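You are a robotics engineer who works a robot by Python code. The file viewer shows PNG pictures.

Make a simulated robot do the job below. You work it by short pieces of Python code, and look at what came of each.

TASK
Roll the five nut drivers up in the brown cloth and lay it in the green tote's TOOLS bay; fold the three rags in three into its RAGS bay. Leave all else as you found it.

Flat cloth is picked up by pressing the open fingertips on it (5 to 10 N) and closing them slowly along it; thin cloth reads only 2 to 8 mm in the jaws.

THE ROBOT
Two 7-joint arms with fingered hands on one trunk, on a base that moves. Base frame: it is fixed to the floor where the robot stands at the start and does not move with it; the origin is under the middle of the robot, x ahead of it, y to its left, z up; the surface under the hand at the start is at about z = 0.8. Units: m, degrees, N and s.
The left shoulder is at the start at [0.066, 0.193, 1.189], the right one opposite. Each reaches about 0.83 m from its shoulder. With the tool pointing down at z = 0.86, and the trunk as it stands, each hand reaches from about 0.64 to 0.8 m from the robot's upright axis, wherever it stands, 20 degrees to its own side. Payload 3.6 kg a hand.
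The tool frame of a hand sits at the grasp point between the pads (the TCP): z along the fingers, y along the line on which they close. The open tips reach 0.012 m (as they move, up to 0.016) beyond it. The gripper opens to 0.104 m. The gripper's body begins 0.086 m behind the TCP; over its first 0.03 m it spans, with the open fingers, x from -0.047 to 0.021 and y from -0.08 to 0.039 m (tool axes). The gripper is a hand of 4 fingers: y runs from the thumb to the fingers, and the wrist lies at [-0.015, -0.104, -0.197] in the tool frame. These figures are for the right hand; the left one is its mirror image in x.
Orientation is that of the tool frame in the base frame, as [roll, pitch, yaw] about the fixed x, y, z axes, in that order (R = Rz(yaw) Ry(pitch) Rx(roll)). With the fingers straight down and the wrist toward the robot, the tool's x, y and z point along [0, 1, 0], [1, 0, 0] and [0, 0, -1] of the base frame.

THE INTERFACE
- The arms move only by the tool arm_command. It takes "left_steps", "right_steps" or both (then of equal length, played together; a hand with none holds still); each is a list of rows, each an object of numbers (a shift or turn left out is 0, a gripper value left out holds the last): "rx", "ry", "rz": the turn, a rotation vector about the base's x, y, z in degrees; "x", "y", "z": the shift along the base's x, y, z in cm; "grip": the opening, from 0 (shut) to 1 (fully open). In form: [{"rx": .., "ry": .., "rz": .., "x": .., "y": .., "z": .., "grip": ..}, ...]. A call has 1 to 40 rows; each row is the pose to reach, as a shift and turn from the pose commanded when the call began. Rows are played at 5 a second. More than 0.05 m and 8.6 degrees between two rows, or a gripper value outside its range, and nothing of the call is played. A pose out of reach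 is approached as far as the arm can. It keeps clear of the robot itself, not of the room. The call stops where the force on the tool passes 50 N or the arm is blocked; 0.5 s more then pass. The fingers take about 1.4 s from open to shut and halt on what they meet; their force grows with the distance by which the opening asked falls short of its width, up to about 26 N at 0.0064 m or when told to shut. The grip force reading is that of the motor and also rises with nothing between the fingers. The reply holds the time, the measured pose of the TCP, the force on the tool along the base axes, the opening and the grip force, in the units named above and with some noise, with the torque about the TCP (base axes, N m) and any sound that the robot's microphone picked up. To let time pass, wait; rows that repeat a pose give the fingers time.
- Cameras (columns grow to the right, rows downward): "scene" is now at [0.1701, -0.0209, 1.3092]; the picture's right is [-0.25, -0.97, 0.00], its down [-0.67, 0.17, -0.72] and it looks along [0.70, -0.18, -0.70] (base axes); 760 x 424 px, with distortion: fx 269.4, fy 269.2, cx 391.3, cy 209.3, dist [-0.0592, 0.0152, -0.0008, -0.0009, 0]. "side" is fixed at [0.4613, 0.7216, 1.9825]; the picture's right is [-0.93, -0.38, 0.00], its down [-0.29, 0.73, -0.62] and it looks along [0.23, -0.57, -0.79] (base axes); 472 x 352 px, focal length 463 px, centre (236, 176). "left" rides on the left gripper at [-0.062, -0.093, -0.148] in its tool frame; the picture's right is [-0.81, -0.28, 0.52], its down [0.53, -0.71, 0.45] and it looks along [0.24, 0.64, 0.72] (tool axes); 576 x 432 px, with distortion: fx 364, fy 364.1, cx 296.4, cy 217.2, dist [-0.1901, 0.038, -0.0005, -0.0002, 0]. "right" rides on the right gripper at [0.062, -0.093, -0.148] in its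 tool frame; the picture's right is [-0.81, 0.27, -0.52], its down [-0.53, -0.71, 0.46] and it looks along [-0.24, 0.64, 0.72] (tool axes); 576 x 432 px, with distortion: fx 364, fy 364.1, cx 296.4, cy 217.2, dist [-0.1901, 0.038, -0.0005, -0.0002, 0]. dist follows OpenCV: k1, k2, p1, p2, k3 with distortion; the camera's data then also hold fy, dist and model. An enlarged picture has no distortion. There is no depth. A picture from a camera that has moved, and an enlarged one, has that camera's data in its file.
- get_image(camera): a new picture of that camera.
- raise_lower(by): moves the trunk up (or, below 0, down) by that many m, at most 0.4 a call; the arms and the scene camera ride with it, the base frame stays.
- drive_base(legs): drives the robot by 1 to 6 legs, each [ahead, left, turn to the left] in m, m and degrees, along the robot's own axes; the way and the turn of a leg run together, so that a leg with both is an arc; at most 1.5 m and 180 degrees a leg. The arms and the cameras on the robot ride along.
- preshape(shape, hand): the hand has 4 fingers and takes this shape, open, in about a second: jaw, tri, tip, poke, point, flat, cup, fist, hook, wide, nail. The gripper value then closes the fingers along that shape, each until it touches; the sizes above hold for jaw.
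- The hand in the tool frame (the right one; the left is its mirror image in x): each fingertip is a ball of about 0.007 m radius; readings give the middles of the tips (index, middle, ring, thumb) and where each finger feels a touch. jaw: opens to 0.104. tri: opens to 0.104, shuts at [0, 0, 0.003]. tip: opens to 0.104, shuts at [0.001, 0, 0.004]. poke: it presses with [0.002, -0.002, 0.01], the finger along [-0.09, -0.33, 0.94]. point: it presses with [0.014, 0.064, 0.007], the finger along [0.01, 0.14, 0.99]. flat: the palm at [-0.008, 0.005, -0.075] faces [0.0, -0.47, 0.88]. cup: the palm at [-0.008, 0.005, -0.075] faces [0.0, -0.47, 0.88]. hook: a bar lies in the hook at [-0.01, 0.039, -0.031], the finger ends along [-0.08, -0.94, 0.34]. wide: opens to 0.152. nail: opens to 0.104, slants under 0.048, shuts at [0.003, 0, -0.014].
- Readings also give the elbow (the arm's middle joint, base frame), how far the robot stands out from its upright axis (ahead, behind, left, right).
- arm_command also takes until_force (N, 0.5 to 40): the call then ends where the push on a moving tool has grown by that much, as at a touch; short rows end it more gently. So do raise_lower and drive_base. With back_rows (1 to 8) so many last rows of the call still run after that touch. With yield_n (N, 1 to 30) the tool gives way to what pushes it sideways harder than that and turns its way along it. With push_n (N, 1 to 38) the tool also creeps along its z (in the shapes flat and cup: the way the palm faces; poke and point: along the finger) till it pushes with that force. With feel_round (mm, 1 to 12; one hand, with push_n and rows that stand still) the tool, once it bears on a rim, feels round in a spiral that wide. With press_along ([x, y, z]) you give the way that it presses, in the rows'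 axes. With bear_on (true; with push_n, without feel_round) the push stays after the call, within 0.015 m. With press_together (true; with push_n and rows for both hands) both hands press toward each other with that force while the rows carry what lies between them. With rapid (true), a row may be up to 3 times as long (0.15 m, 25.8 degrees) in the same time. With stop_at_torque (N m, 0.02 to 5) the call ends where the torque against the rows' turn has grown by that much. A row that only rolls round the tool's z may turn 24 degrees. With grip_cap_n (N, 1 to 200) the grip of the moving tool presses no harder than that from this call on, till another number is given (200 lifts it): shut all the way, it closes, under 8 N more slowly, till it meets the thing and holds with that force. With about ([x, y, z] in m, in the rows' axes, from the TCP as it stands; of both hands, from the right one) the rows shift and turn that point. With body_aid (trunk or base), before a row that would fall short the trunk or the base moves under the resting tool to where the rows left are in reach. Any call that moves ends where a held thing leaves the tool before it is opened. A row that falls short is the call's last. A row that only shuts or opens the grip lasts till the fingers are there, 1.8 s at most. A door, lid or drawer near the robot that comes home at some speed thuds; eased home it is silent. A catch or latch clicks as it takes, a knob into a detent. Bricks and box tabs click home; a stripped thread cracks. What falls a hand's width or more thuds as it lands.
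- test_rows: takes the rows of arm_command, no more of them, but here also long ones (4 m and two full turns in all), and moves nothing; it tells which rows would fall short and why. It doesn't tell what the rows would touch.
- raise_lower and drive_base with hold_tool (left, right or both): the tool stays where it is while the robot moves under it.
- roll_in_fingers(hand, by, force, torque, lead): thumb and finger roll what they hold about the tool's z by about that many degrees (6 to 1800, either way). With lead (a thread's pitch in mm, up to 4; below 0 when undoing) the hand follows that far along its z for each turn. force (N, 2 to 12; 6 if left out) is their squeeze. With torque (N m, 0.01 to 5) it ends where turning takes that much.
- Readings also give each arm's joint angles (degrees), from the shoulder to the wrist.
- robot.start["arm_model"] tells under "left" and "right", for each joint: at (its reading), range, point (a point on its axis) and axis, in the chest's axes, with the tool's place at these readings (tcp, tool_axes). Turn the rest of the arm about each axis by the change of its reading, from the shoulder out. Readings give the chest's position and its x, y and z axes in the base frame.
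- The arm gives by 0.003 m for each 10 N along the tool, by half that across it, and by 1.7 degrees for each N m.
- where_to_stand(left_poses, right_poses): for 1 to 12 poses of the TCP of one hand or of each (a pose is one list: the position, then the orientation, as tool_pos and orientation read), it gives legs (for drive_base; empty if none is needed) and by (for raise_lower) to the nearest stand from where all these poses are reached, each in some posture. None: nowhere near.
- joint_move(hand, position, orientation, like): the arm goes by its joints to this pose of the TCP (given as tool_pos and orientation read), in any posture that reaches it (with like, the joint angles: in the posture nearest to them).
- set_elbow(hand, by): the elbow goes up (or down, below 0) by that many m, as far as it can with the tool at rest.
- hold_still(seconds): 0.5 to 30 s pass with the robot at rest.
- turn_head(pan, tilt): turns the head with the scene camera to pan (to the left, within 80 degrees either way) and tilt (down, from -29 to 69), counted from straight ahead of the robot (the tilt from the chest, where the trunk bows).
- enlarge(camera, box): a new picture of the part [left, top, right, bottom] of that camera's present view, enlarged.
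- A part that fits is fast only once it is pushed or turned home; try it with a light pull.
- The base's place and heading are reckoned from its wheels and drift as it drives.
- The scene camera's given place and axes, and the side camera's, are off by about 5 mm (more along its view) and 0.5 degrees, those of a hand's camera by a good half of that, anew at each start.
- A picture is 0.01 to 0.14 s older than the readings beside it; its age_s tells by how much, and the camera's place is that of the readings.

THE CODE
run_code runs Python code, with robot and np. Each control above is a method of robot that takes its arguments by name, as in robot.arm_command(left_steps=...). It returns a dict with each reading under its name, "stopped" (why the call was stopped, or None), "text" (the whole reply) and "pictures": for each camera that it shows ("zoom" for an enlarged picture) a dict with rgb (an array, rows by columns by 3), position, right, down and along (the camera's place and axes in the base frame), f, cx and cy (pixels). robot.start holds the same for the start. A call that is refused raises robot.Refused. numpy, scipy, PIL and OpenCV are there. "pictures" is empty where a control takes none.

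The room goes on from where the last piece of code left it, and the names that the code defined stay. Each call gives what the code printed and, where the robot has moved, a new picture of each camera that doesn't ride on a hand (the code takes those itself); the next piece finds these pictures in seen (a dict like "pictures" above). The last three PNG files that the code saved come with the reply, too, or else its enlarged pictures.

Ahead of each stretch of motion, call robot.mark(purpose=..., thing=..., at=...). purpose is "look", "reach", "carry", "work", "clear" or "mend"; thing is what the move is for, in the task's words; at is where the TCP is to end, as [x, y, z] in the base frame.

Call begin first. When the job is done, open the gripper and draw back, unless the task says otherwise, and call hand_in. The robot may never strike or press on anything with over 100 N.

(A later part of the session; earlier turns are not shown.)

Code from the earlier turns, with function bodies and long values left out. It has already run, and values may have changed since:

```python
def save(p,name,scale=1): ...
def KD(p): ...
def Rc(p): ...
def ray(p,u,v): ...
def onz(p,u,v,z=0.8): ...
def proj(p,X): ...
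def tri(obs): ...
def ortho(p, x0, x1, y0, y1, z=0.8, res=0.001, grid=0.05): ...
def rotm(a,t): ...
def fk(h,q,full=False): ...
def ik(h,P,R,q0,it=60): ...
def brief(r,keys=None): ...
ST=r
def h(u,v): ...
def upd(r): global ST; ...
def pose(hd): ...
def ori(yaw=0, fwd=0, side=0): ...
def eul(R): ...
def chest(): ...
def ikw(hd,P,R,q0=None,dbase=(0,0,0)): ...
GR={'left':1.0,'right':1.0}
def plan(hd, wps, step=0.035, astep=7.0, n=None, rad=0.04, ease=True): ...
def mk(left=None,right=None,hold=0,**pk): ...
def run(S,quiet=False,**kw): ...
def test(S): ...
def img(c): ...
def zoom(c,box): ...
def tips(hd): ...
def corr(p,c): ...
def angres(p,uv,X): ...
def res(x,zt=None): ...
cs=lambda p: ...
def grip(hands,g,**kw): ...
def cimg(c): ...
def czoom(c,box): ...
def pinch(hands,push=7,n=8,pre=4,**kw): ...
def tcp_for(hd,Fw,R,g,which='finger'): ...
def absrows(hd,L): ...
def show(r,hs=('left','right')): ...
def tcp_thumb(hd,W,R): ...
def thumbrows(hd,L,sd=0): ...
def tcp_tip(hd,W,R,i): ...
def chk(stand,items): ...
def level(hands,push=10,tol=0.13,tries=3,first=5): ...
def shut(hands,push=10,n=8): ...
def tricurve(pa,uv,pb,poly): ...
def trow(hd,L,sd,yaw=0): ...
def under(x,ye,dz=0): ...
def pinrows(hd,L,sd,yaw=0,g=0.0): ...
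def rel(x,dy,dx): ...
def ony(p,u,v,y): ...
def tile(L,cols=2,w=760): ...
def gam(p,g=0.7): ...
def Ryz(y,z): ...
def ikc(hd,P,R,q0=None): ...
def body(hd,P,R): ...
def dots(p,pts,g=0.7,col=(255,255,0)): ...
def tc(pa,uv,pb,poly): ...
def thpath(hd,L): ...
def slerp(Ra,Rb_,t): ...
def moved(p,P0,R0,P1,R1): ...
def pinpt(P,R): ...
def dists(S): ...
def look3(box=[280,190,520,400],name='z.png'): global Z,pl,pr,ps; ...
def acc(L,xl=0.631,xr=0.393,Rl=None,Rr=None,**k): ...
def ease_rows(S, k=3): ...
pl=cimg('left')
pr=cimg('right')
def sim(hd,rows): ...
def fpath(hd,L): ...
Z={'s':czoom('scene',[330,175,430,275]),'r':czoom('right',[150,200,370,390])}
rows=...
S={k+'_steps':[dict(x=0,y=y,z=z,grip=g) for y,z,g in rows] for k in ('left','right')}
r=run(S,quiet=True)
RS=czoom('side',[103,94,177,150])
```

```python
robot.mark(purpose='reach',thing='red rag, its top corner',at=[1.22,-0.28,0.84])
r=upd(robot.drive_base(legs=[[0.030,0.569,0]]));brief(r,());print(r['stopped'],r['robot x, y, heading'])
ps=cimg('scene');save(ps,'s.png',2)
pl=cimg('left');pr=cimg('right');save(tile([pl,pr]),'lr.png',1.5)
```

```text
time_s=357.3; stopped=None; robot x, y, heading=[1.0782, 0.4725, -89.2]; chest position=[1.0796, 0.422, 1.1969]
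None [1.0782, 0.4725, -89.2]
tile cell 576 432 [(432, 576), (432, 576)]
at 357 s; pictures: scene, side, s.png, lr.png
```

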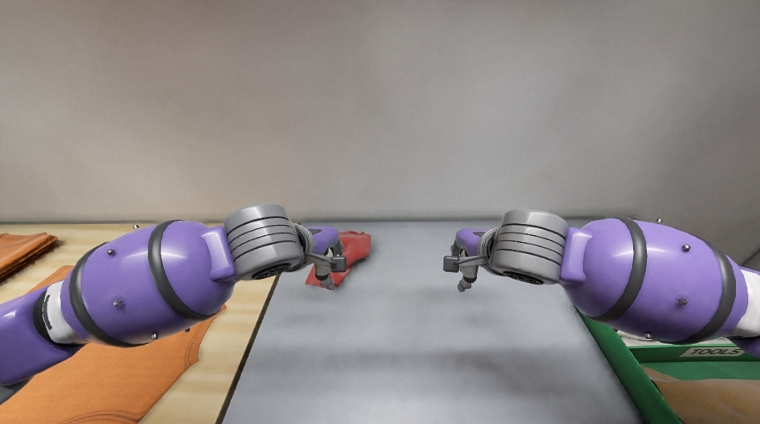

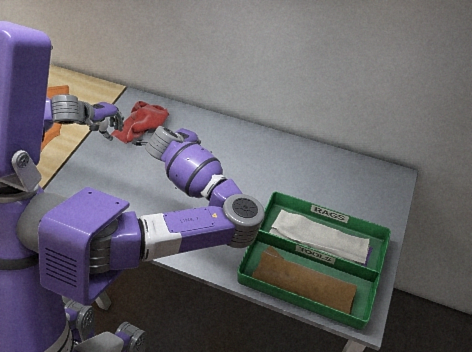

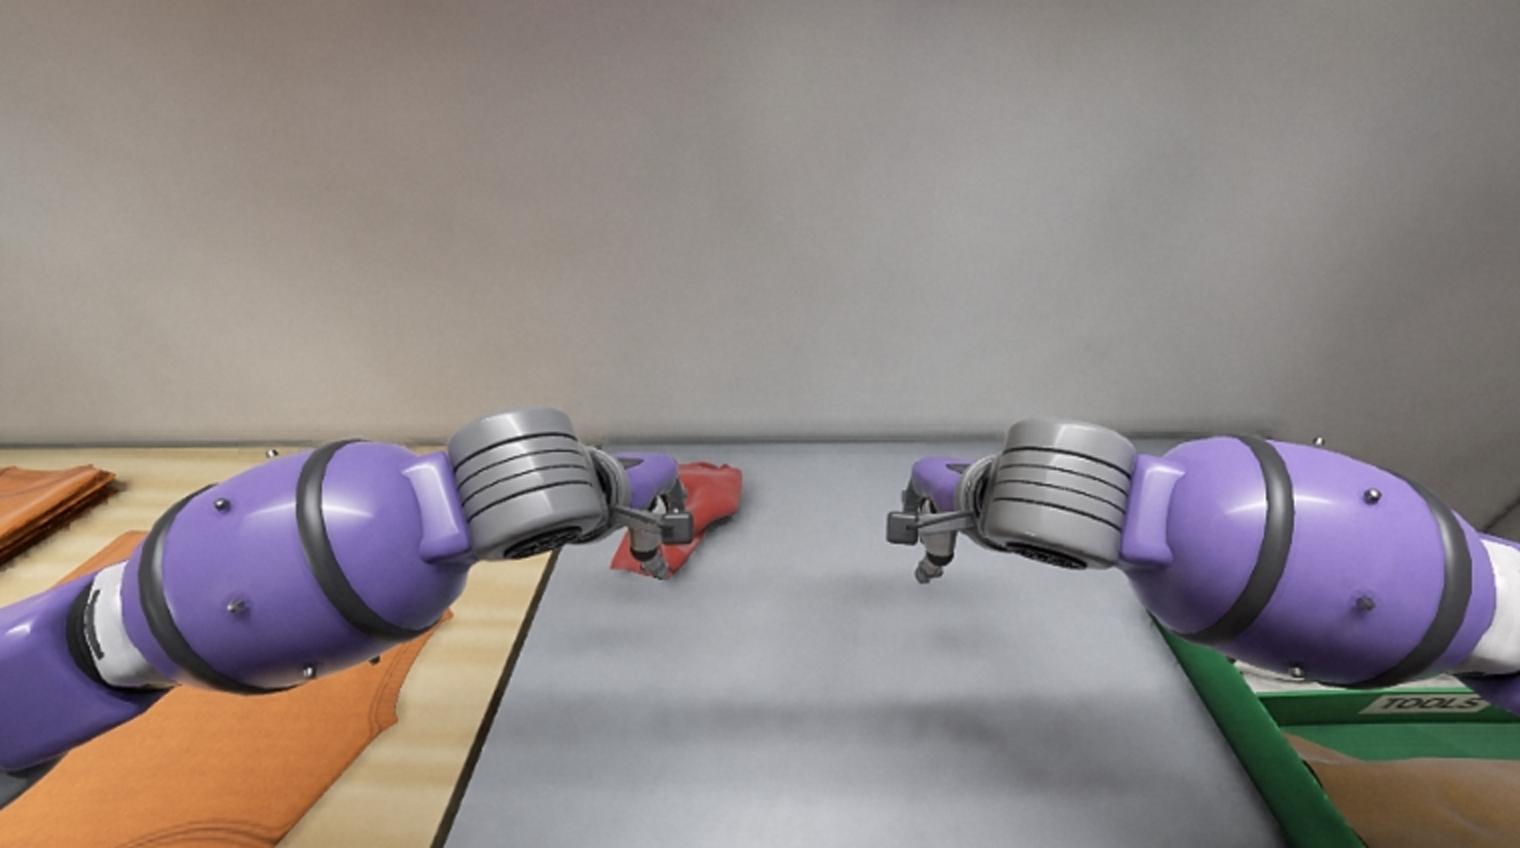

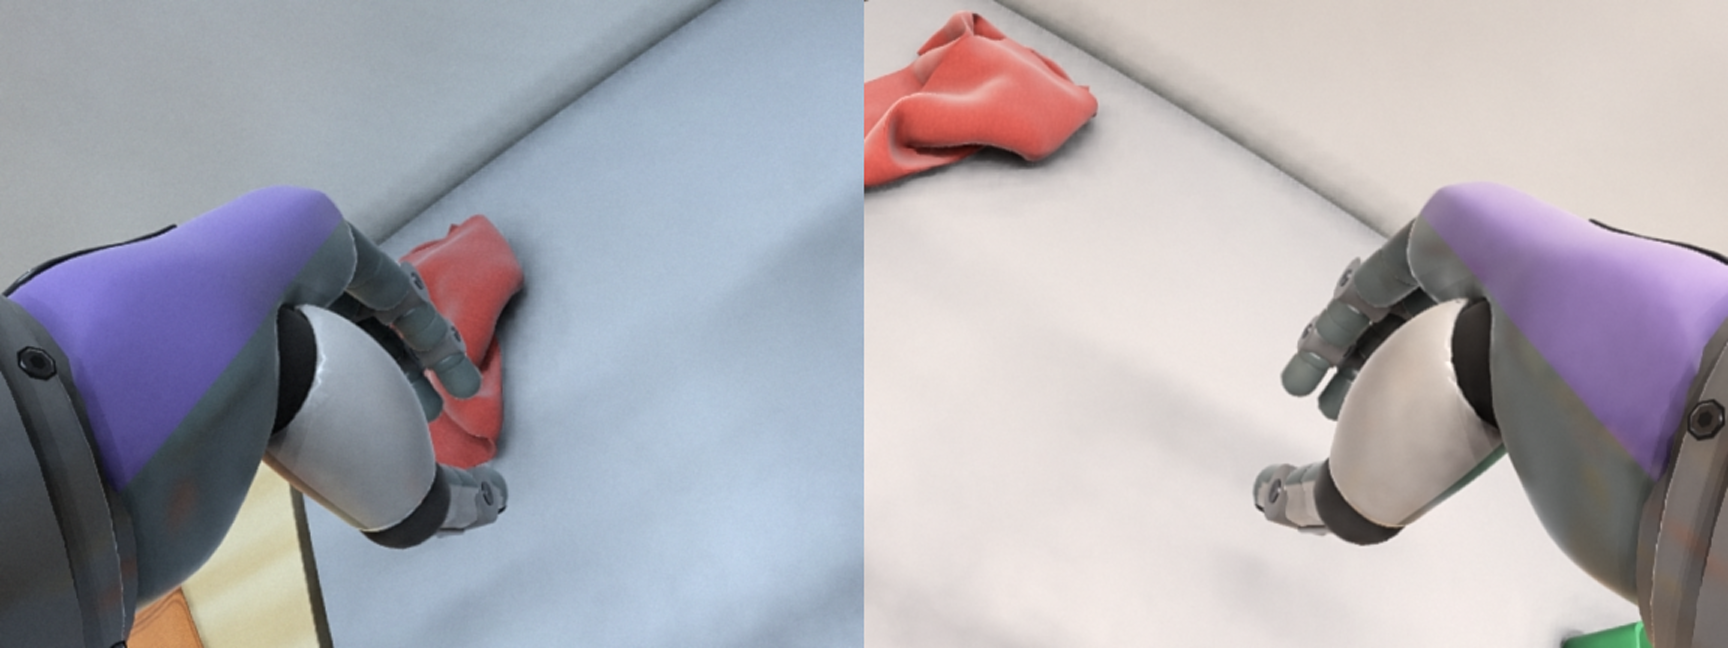

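```python
RR_=czoom('right',[20,0,170,115])
for yw in (-45,-60,-75):
    for f in (20,35):
        P=np.array([1.22,-0.285,0.84]);print(yw,f,*ikc('left',P,ori(yw,f,0),[70,35,-40,70,50,-60,20]),body('left',P,ori(yw,f,0)))
Rr1=ori(-55,30,0)
S=mk(left=[([1.25,-0.14,0.93],ori(-30,17,0),0.3),([1.275,-0.235,0.895],Rr1,0.32)],step=0.03,astep=7,rad=0.04)
print(sim('left',S['left_steps'])[::2]);test(S)
```

```text
-45 20 [ 90.  10. -34.  18.  91. -47. -74.] 0.0263 [1.316 0.119 1.071] {'wrist': array([ 1.347, -0.179,  0.99 ]), 'cam': array([ 1.274, -0.144,  0.947])}
-45 35 [ 82.  12. -22.  23. 104. -47. -92.] 0.023 [1.329 0.137 1.038] {'wrist': array([ 1.371, -0.155,  0.942]), 'cam': array([ 1.29 , -0.127,  0.908])}
-60 20 [ 90.  11. -33.  19.  92. -61. -84.] 0.0636 [1.321 0.118 1.074] {'wrist': array([ 1.37 , -0.215,  0.99 ]), 'cam': array([ 1.309, -0.162,  0.947])}
-60 35 [  92.    9.  -21.    3.  104.  -65. -106.] 0.0685 [1.315 0.113 1.086] {'wrist': array([ 1.399, -0.199,  0.942]), 'cam': array([ 1.328, -0.151,  0.908])}
-75 20 [ 92.  12. -33.  18.  91. -74. -92.] 0.0981 [1.323 0.116 1.082] {'wrist': array([ 1.383, -0.257,  0.99 ]), 'cam': array([ 1.337, -0.189,  0.947])}
-75 35 [  95.   10.  -24.    2.  101.  -78. -108.] 0.1076 [1.318 0.109 1.098] {'wrist': array([ 1.415, -0.248,  0.942]), 'cam': array([ 1.36 , -0.183,  0.908])}
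[[ 85.  48. -66. 120.  36. -76.  62.   0.]
 [ 85.  52. -66. 112.  41. -56.  45.   0.]
 [ 87.  54. -69.  99.  58. -37.  19.   0.]
 [ 87.  48. -68.  78. 101. -29. -33.   0.]
 [ 86.  32. -53.  42. 123. -51. -77.   0.]]
every row is in reach
left fingertips at the last pose, as now bent (base frame): [[1.257, -0.242, 0.902], [1.266, -0.255, 0.902], [1.277, -0.269, 0.905], [1.289, -0.226, 0.882]]
at 357 s; pictures: scene, side, 595_zoom.png
```

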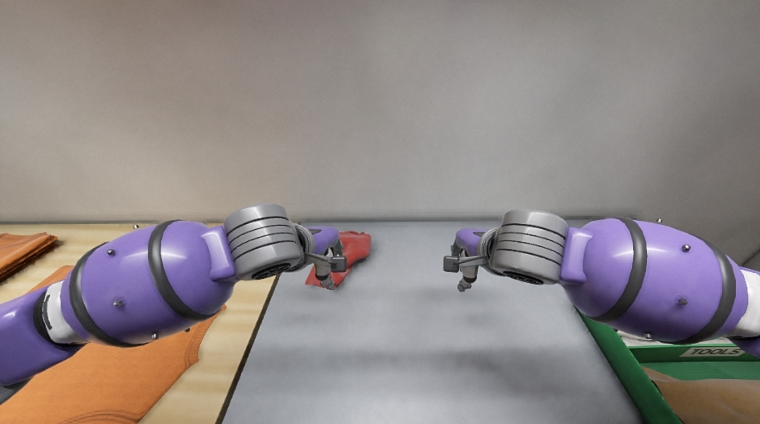

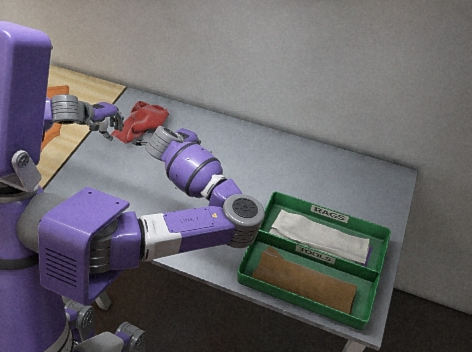

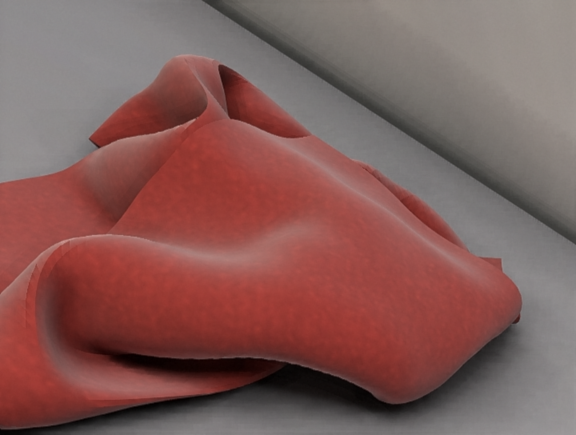

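```python
Zs=czoom('scene',[295,250,365,300]);save(gam(Zs,0.8),'z.png',2)
print('A',np.round(onz(ps,611/2,567/2,0.803),4),'F',np.round(onz(pl,495/1.5,458/1.5,0.808),4))
for uv in ((150,767),(455,935),(300,610),(500,440),(465,830),(540,620),(600,540),(570,440)):print(uv,np.round(onz(RS,uv[0]/3,uv[1]/3,0.803),3))
print('table left edge',[np.round(onz(ps,u/2,v/2,0.8),3) for u,v in ((560,548),(445,846))])
```

```text
A [ 1.2933 -0.1248  0.803 ] F [ 1.2199 -0.1045  0.808 ]
(150, 767) [ 1.282 -0.142  0.803]
(455, 935) [ 1.208 -0.126  0.803]
(300, 610) [ 1.277 -0.187  0.803]
(500, 440) [ 1.265 -0.24   0.803]
(465, 830) [ 1.22  -0.15   0.803]
(540, 620) [ 1.234 -0.202  0.803]
(600, 540) [ 1.234 -0.224  0.803]
(570, 440) [ 1.253 -0.245  0.803]
table left edge [array([ 1.367, -0.155,  0.8  ]), array([1.357, 0.157, 0.8  ])]
at 357 s; pictures: z.png
```

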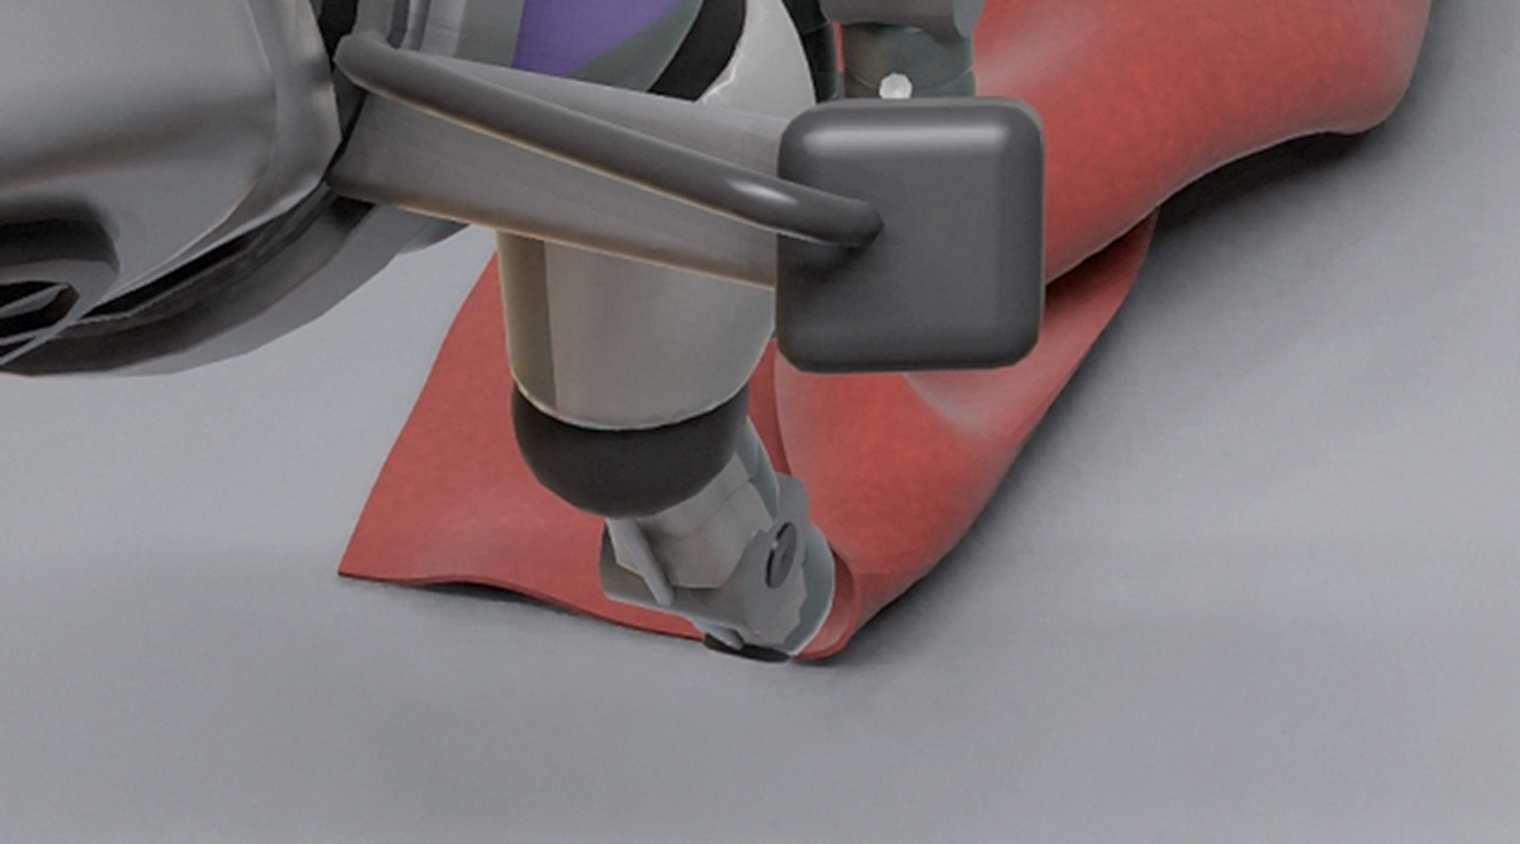

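```python
robot.mark(purpose='reach',thing='red rag, press on it behind its near corner',at=[1.258,-0.168,0.813])
Rp=ori(-8,1.5,-5)
S=mk(left=[([1.245,-0.14,0.90],Rp,0.12),([1.258,-0.166,0.86],Rp,0.1),([1.258,-0.168,0.826],Rp,0.1)],step=0.028,rad=0.03)
test(S);r=run(S,quiet=True,grip_cap_n=200);show(r,['left'])
r=run({'left_steps':[{'z':z} for z in (-0.5,-1.0,-1.3,-1.5,-1.7)]},until_force=4.5,quiet=True);show(r,['left']);print(np.round(tips('left'),4))
pl=cimg('left');save(pl,'l.png',2)
```

```text
every row is in reach
left fingertips at the last pose, as now bent (base frame): [[1.25, -0.187, 0.823], [1.267, -0.19, 0.822], [1.283, -0.193, 0.824], [1.261, -0.148, 0.822]]
left F [0.2, 0.4, 0.2] T [-0.04, 0.0, 0.02] touch None w 0.011 gf 0.1 ori [178.6, 4.9, -8.1] pos [1.2587, -0.1679, 0.8254]
left F [0.1, 0.1, 0.5] T [-0.01, 0.0, -0.01] touch None w 0.0115 gf 0.0 ori [178.5, 4.9, -8.1] pos [1.2586, -0.1682, 0.8135]
stopped in row 5 (left hand): the force on the tool changed by as much as was asked; the commanded pose now lies on the row's line, as far along as the tool got
[[ 1.2501 -0.1795  0.8102]
 [ 1.2681 -0.1822  0.8092]
 [ 1.2842 -0.1854  0.8112]
 [ 1.2603 -0.1542  0.8094]]
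at 361 s; pictures: scene, side, l.png
```

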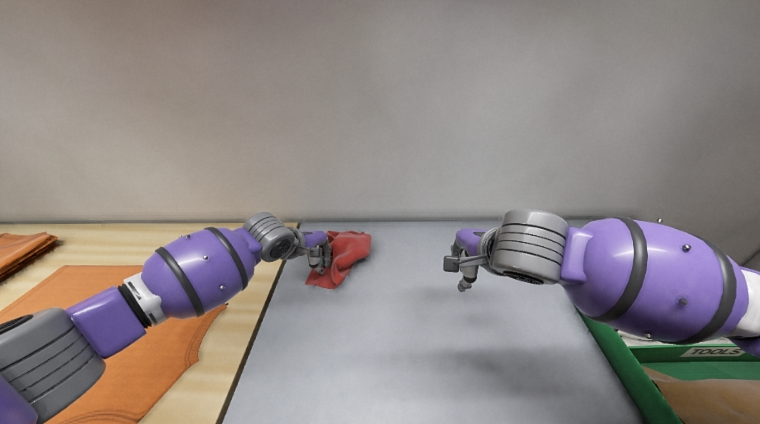

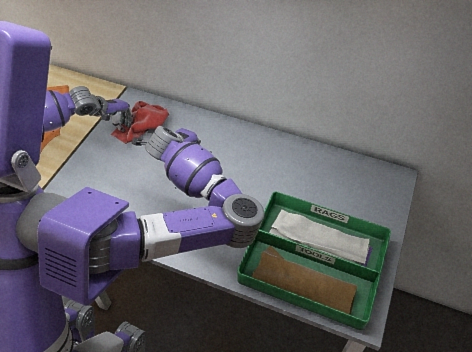

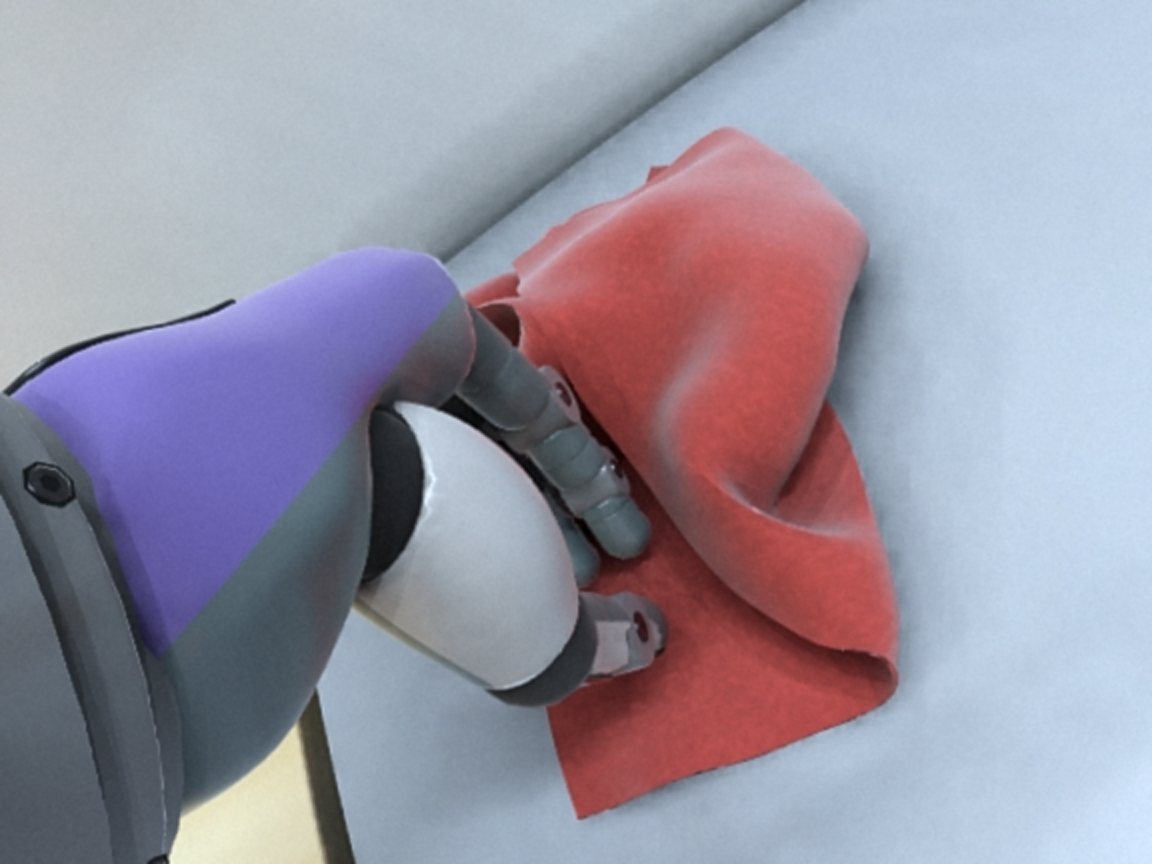

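```python
print('A',np.round(onz(pl,579/2,819/2,0.803),4),'F',np.round(onz(pl,890/2,700/2,0.806),4))
robot.mark(purpose='work',thing='red rag, slide its corner over the table edge',at=[1.14,0.21,0.812])
r=run({'left_steps':[{'z':-0.15},{'z':-0.15}]},quiet=True);show(r,['left'])
r=upd(robot.drive_base(legs=[[-0.215,-0.115,0]]));show(r,['left']);print(r['robot x, y, heading'])
ps=cimg('scene');save(ps,'s.png',2);pl=cimg('left');save(pl,'l.png',2)
```

```text
A [ 1.2946 -0.1232  0.803 ] F [ 1.2207 -0.1073  0.806 ]
left F [0.1, 0.7, 3.1] T [0.03, -0.02, 0.0] touch None w 0.0115 gf 0.1 ori [178.5, 4.9, -8.0] pos [1.2586, -0.1683, 0.8133]
left F [-0.6, 0.1, 3.4] T [0.02, -0.02, 0.01] touch None w 0.0108 gf 0.0 ori [178.4, 4.9, -7.9] pos [1.1418, 0.0454, 0.8135]
[0.9661, 0.682, -89.2]
at 367 s; pictures: scene, side, s.png, l.png
```

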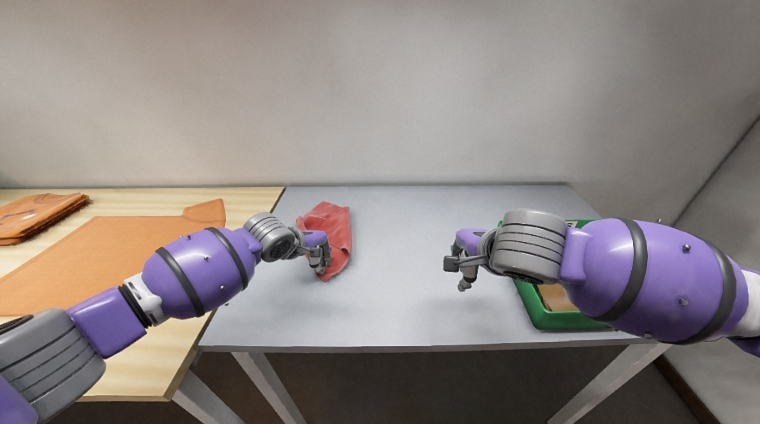

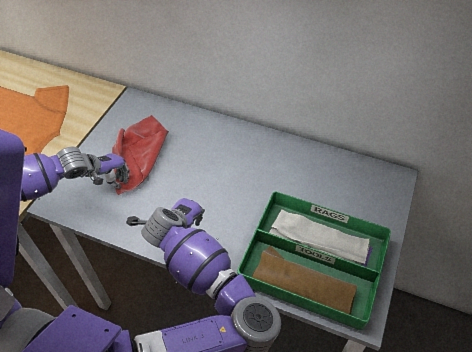

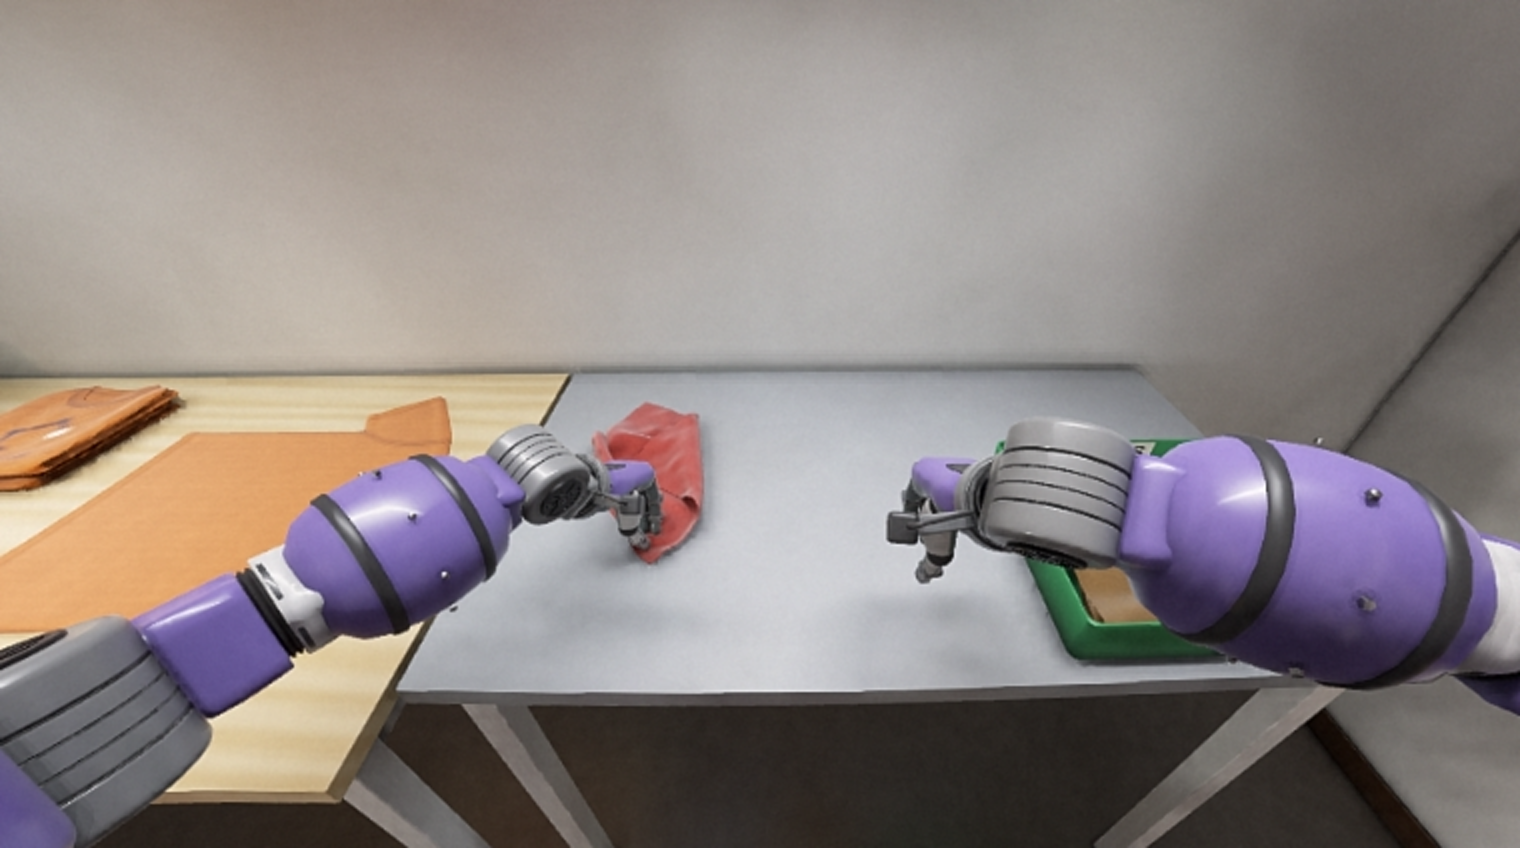

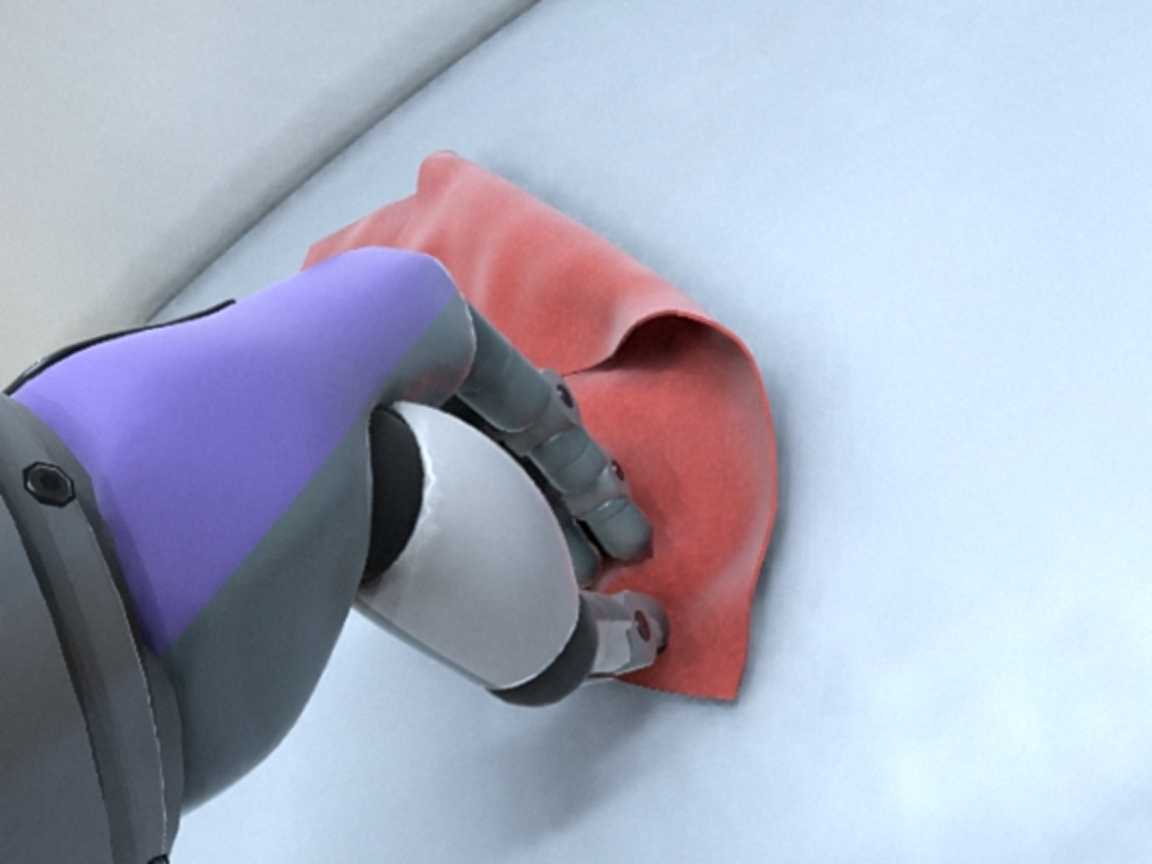

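```python
ps=cimg('scene'); pl=cimg('left'); pd=cimg('side')
from PIL import Image
Image.fromarray(ps['rgb']).resize((1520,848),Image.LANCZOS).save('a.png')
Image.fromarray(pl['rgb']).resize((1152,864),Image.LANCZOS).save('b.png')
Image.fromarray(pd['rgb']).resize((944,704),Image.LANCZOS).save('c.png')
print(pose('left'), tips('left'))
```

```text
(array([1.1418, 0.0454, 0.8135]), array([[ 0.9869, -0.135 , -0.0884],
       [-0.1369, -0.9905, -0.0159],
       [-0.0854,  0.0278, -0.996 ]])) [[1.1334 0.034  0.8102]
 [1.1514 0.0315 0.8093]
 [1.1675 0.0283 0.8112]
 [1.1432 0.0579 0.8108]]
at 367 s; pictures: a.png, b.png, c.png
```

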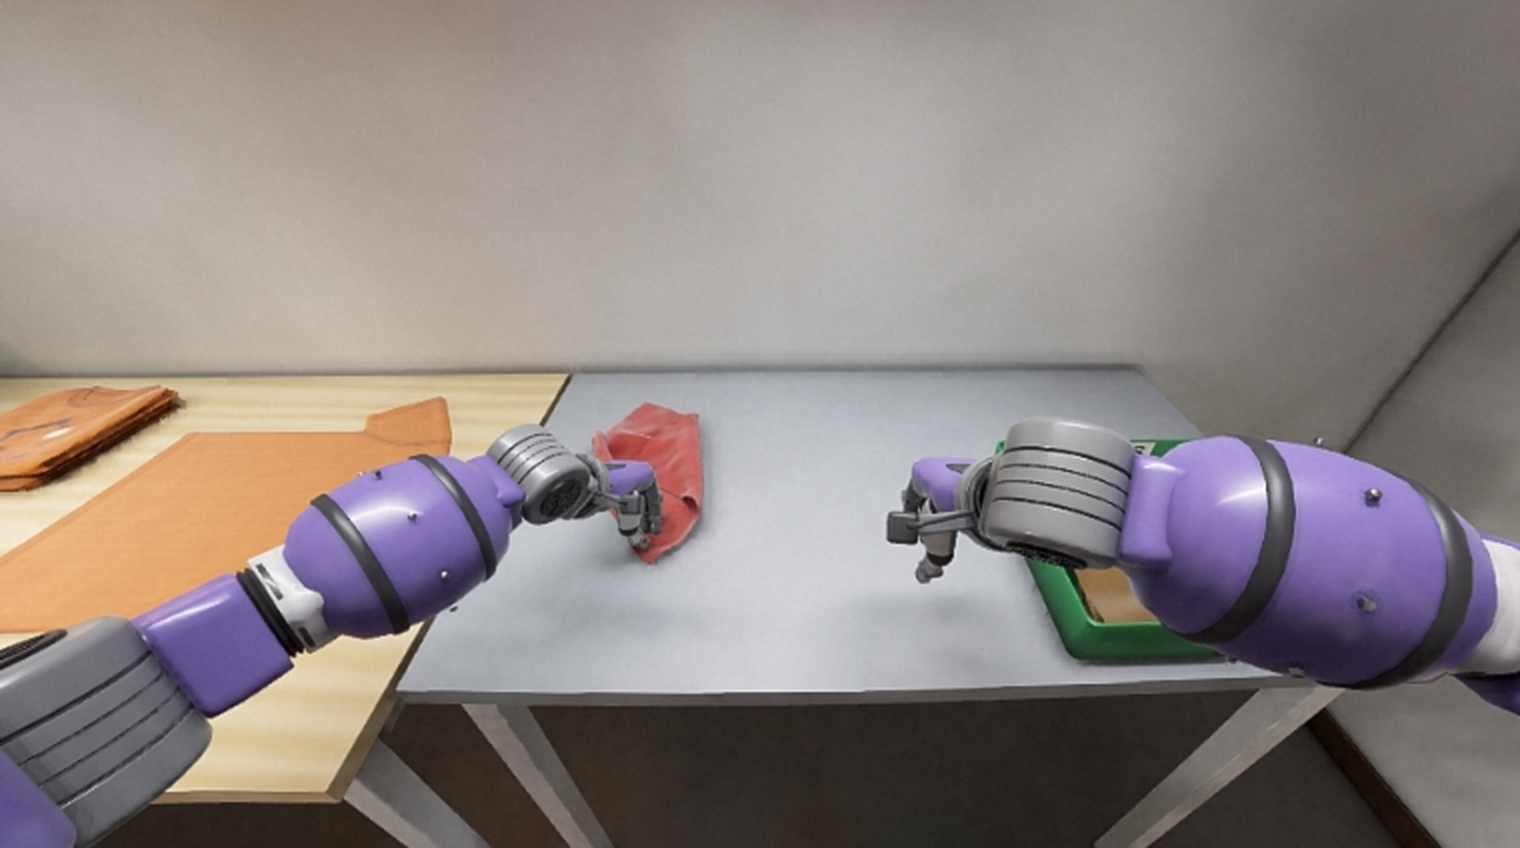

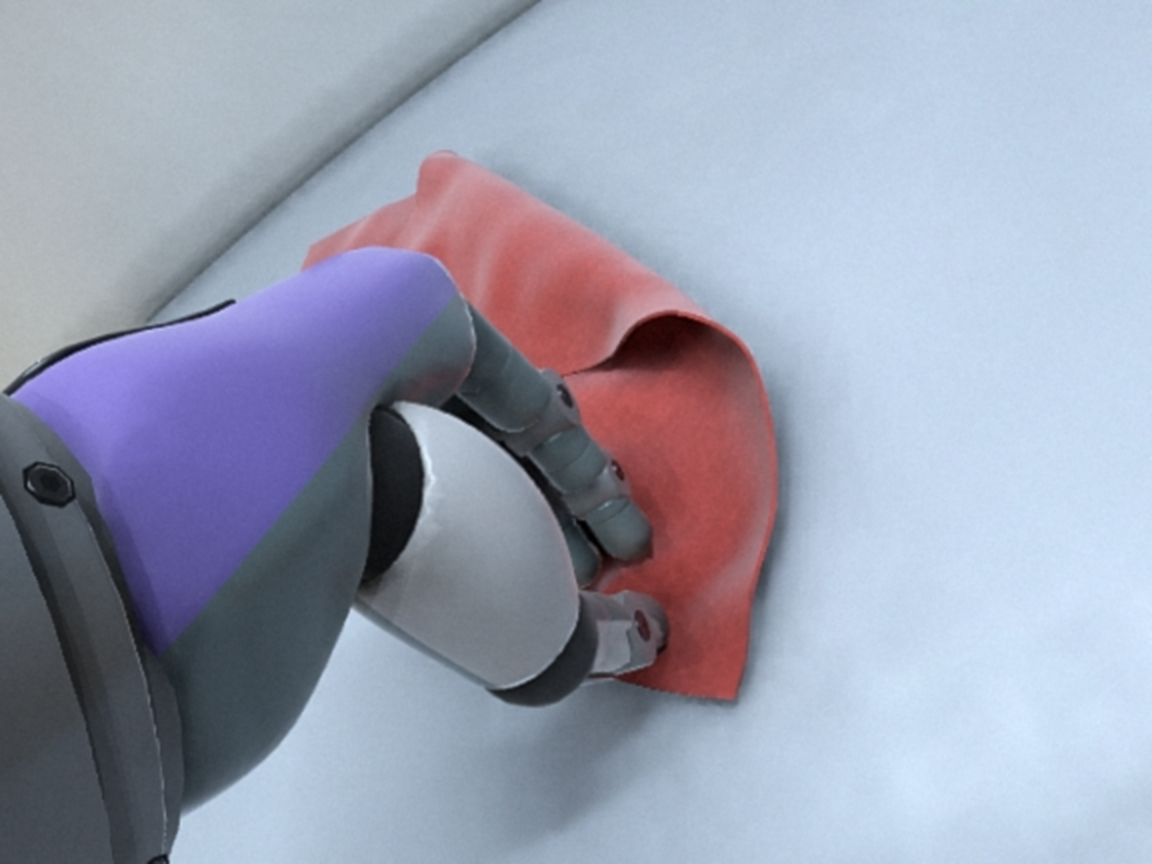

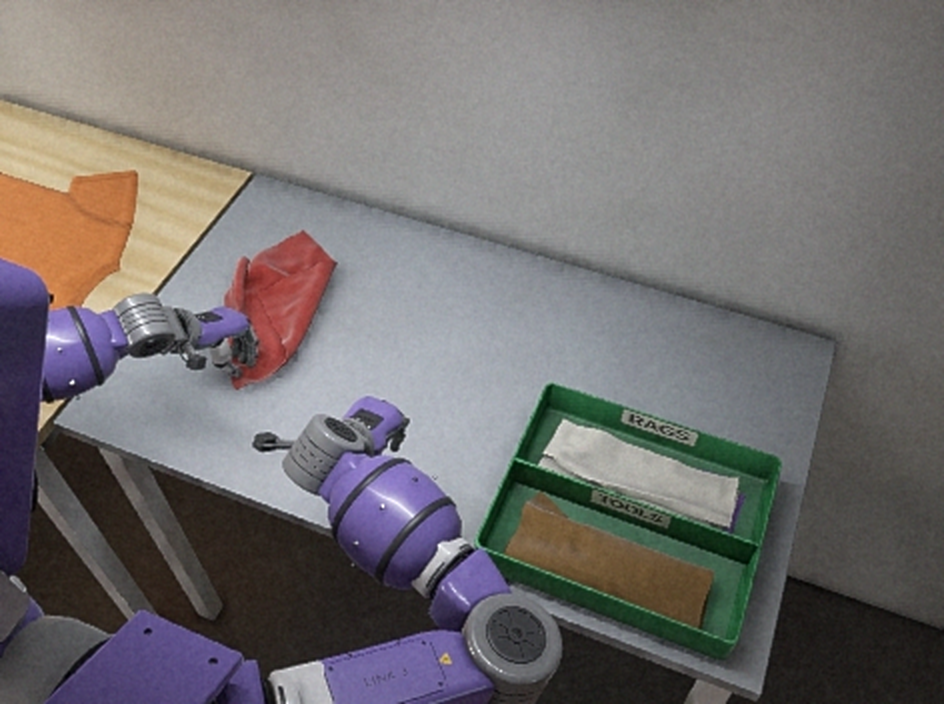

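```python
print('A left',onz(pl,737/2,700/2,0.803),'A scene',onz(ps,652/2,563/2,0.803), tri([(pl,737/2,700/2),(ps,652/2,563/2)]))
for u,v in [(400,692),(640,691),(900,692),(1100,687)]:
    print('edge',onz(ps,u/2,v/2,0.8))
for u,v in [(680,696),(620,680),(750,640),(757,580),(776,500)]:
    print('rag edge',onz(pl,u/2,v/2,0.803))
zz=czoom('scene',[270,250,400,370]); save(gam(zz,0.7),'a.png',2)
zl=czoom('left',[230,130,430,380]); save(gam(zl,0.8),'b.png',2)
print(ST['left_wrist_force'], GR)
```

```text
A left [1.1314 0.0865 0.803 ] A scene [1.1293 0.0824 0.803 ] (array([1.1289, 0.0882, 0.8093]), [0.0018, 0.0018])
edge [1.3506 0.2474 0.8   ]
edge [1.1101 0.2384 0.8   ]
edge [0.8544 0.2367 0.8   ]
edge [0.6533 0.234  0.8   ]
rag edge [1.1425 0.0781 0.803 ]
rag edge [1.1539 0.066  0.803 ]
rag edge [1.1216 0.0762 0.803 ]
rag edge [1.1124 0.0644 0.803 ]
rag edge [1.0969 0.0492 0.803 ]
[-0.6, 0.1, 3.4] {'left': 0.09999999999999999, 'right': 0.26}
at 367 s; pictures: a.png, b.png
```

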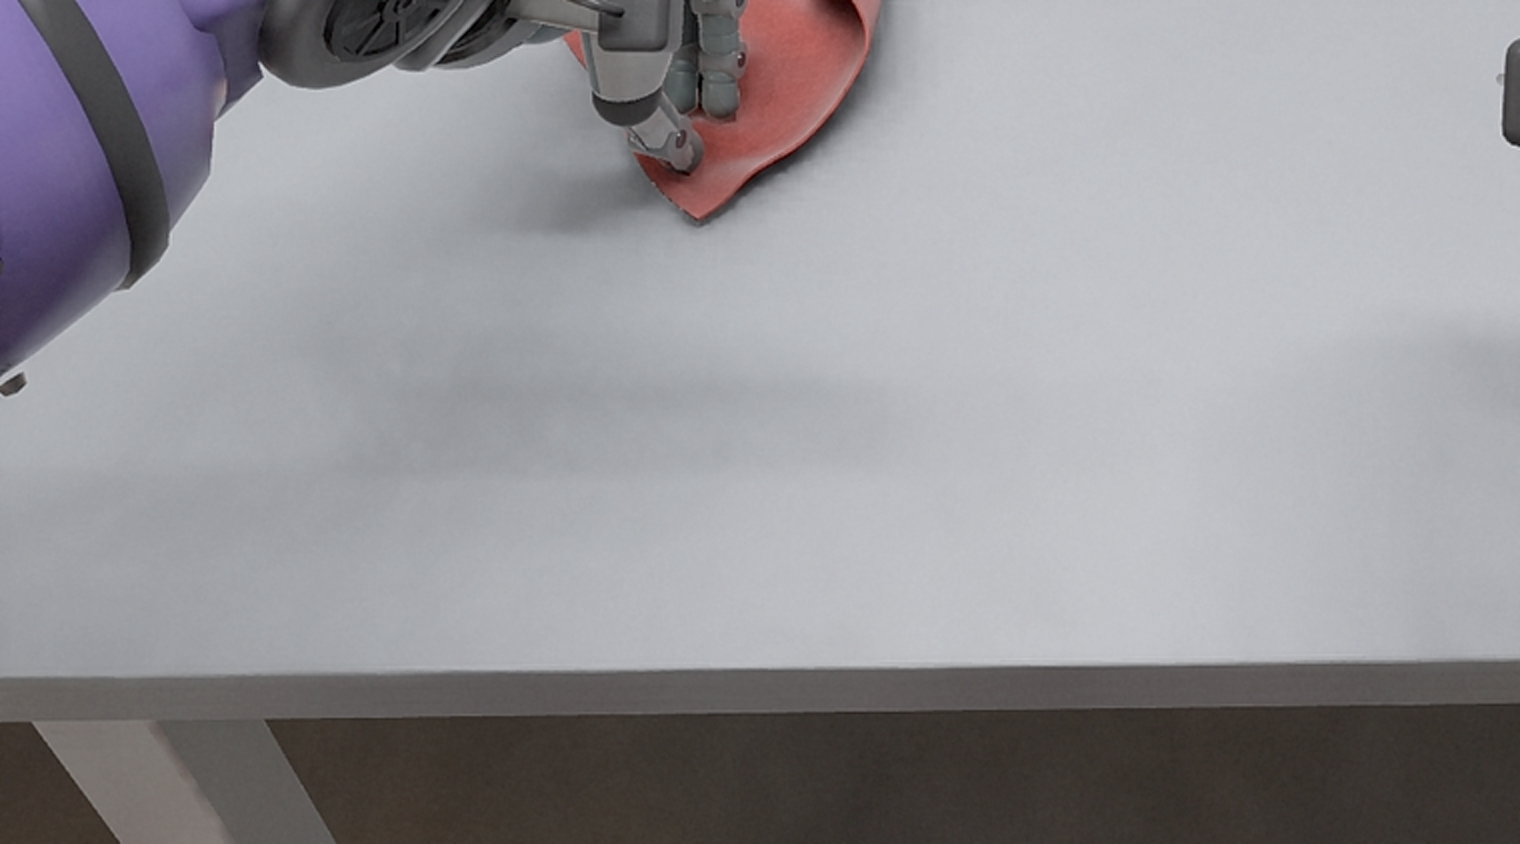

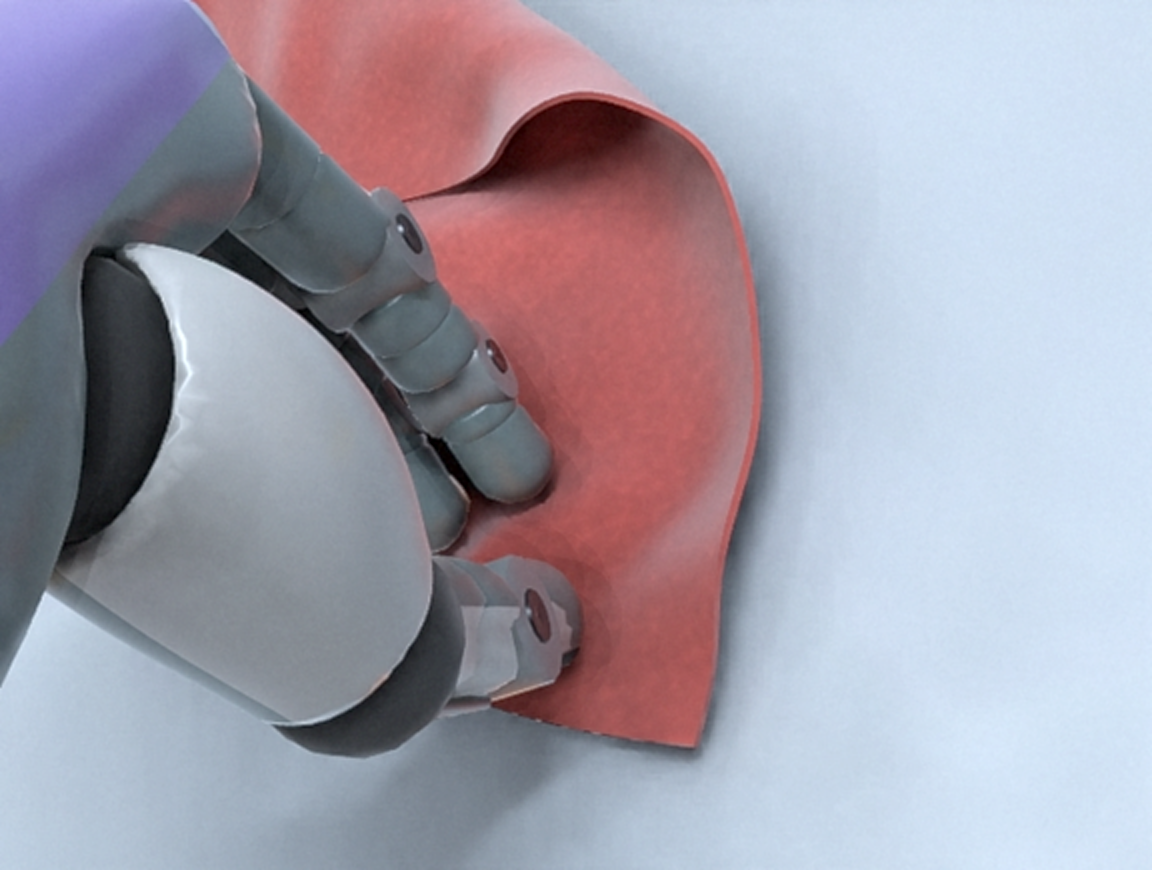

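```python
P,R=pose('left')
robot.mark(purpose='work',thing='red rag: slide its corner over the table edge',at=[1.142,0.2315,0.8135])
S=ease_rows(mk(left=[([P[0],P[1]+0.187,P[2]],R,0.1)],step=0.017,rad=0.0),3)
print(len(S['left_steps'])); test(S)
r=run(S,push_n=4.5,press_along=[0,0,-1]); show(r,('left',))
print(tips('left'))
ps=cimg('scene'); pl=cimg('left')
save(gam(ps,0.8),'a.png',2); save(gam(pl,0.8),'b.png',2)
zz=czoom('scene',[260,290,380,390]); save(gam(zz,0.7),'c.png',2)
```

```text
14
every row is in reach
left fingertips at the last pose, as now bent (base frame): [[1.134, 0.221, 0.81], [1.151, 0.218, 0.809], [1.168, 0.215, 0.811], [1.144, 0.245, 0.81]]
time_s=370.6; stopped=None; left_tool_pos=[1.1414, 0.2316, 0.8133]; left_orientation=[178.3, 4.9, -7.9]; left_wrist_force=[-0.5, -1.5, 4.3]; left_gripper_width=0.0106; left_grip_force=0.1; left_joint angles=[61.2, 60.1, -63.1, 122.8, 25.9, -57.9, 61.3]; left_elbow=[1.414, 0.512, 1.049]; robot x, y, heading=[0.9659, 0.6823, -89.2]; chest position=[0.9623, 0.6359, 1.1966]
  >> ["left joints allow a turn about the tool's z of: [220.0, -120.0]"]
left F [-0.5, -1.5, 4.3] T [0.02, -0.1, -0.01] touch None w 0.0106 gf 0.1 ori [178.3, 4.9, -7.9] pos [1.1414, 0.2316, 0.8133]
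[[1.133  0.2202 0.81  ]
 [1.151  0.2177 0.8091]
 [1.1671 0.2145 0.811 ]
 [1.1436 0.246  0.81  ]]
at 371 s; pictures: scene, side, a.png, b.png, c.png
```

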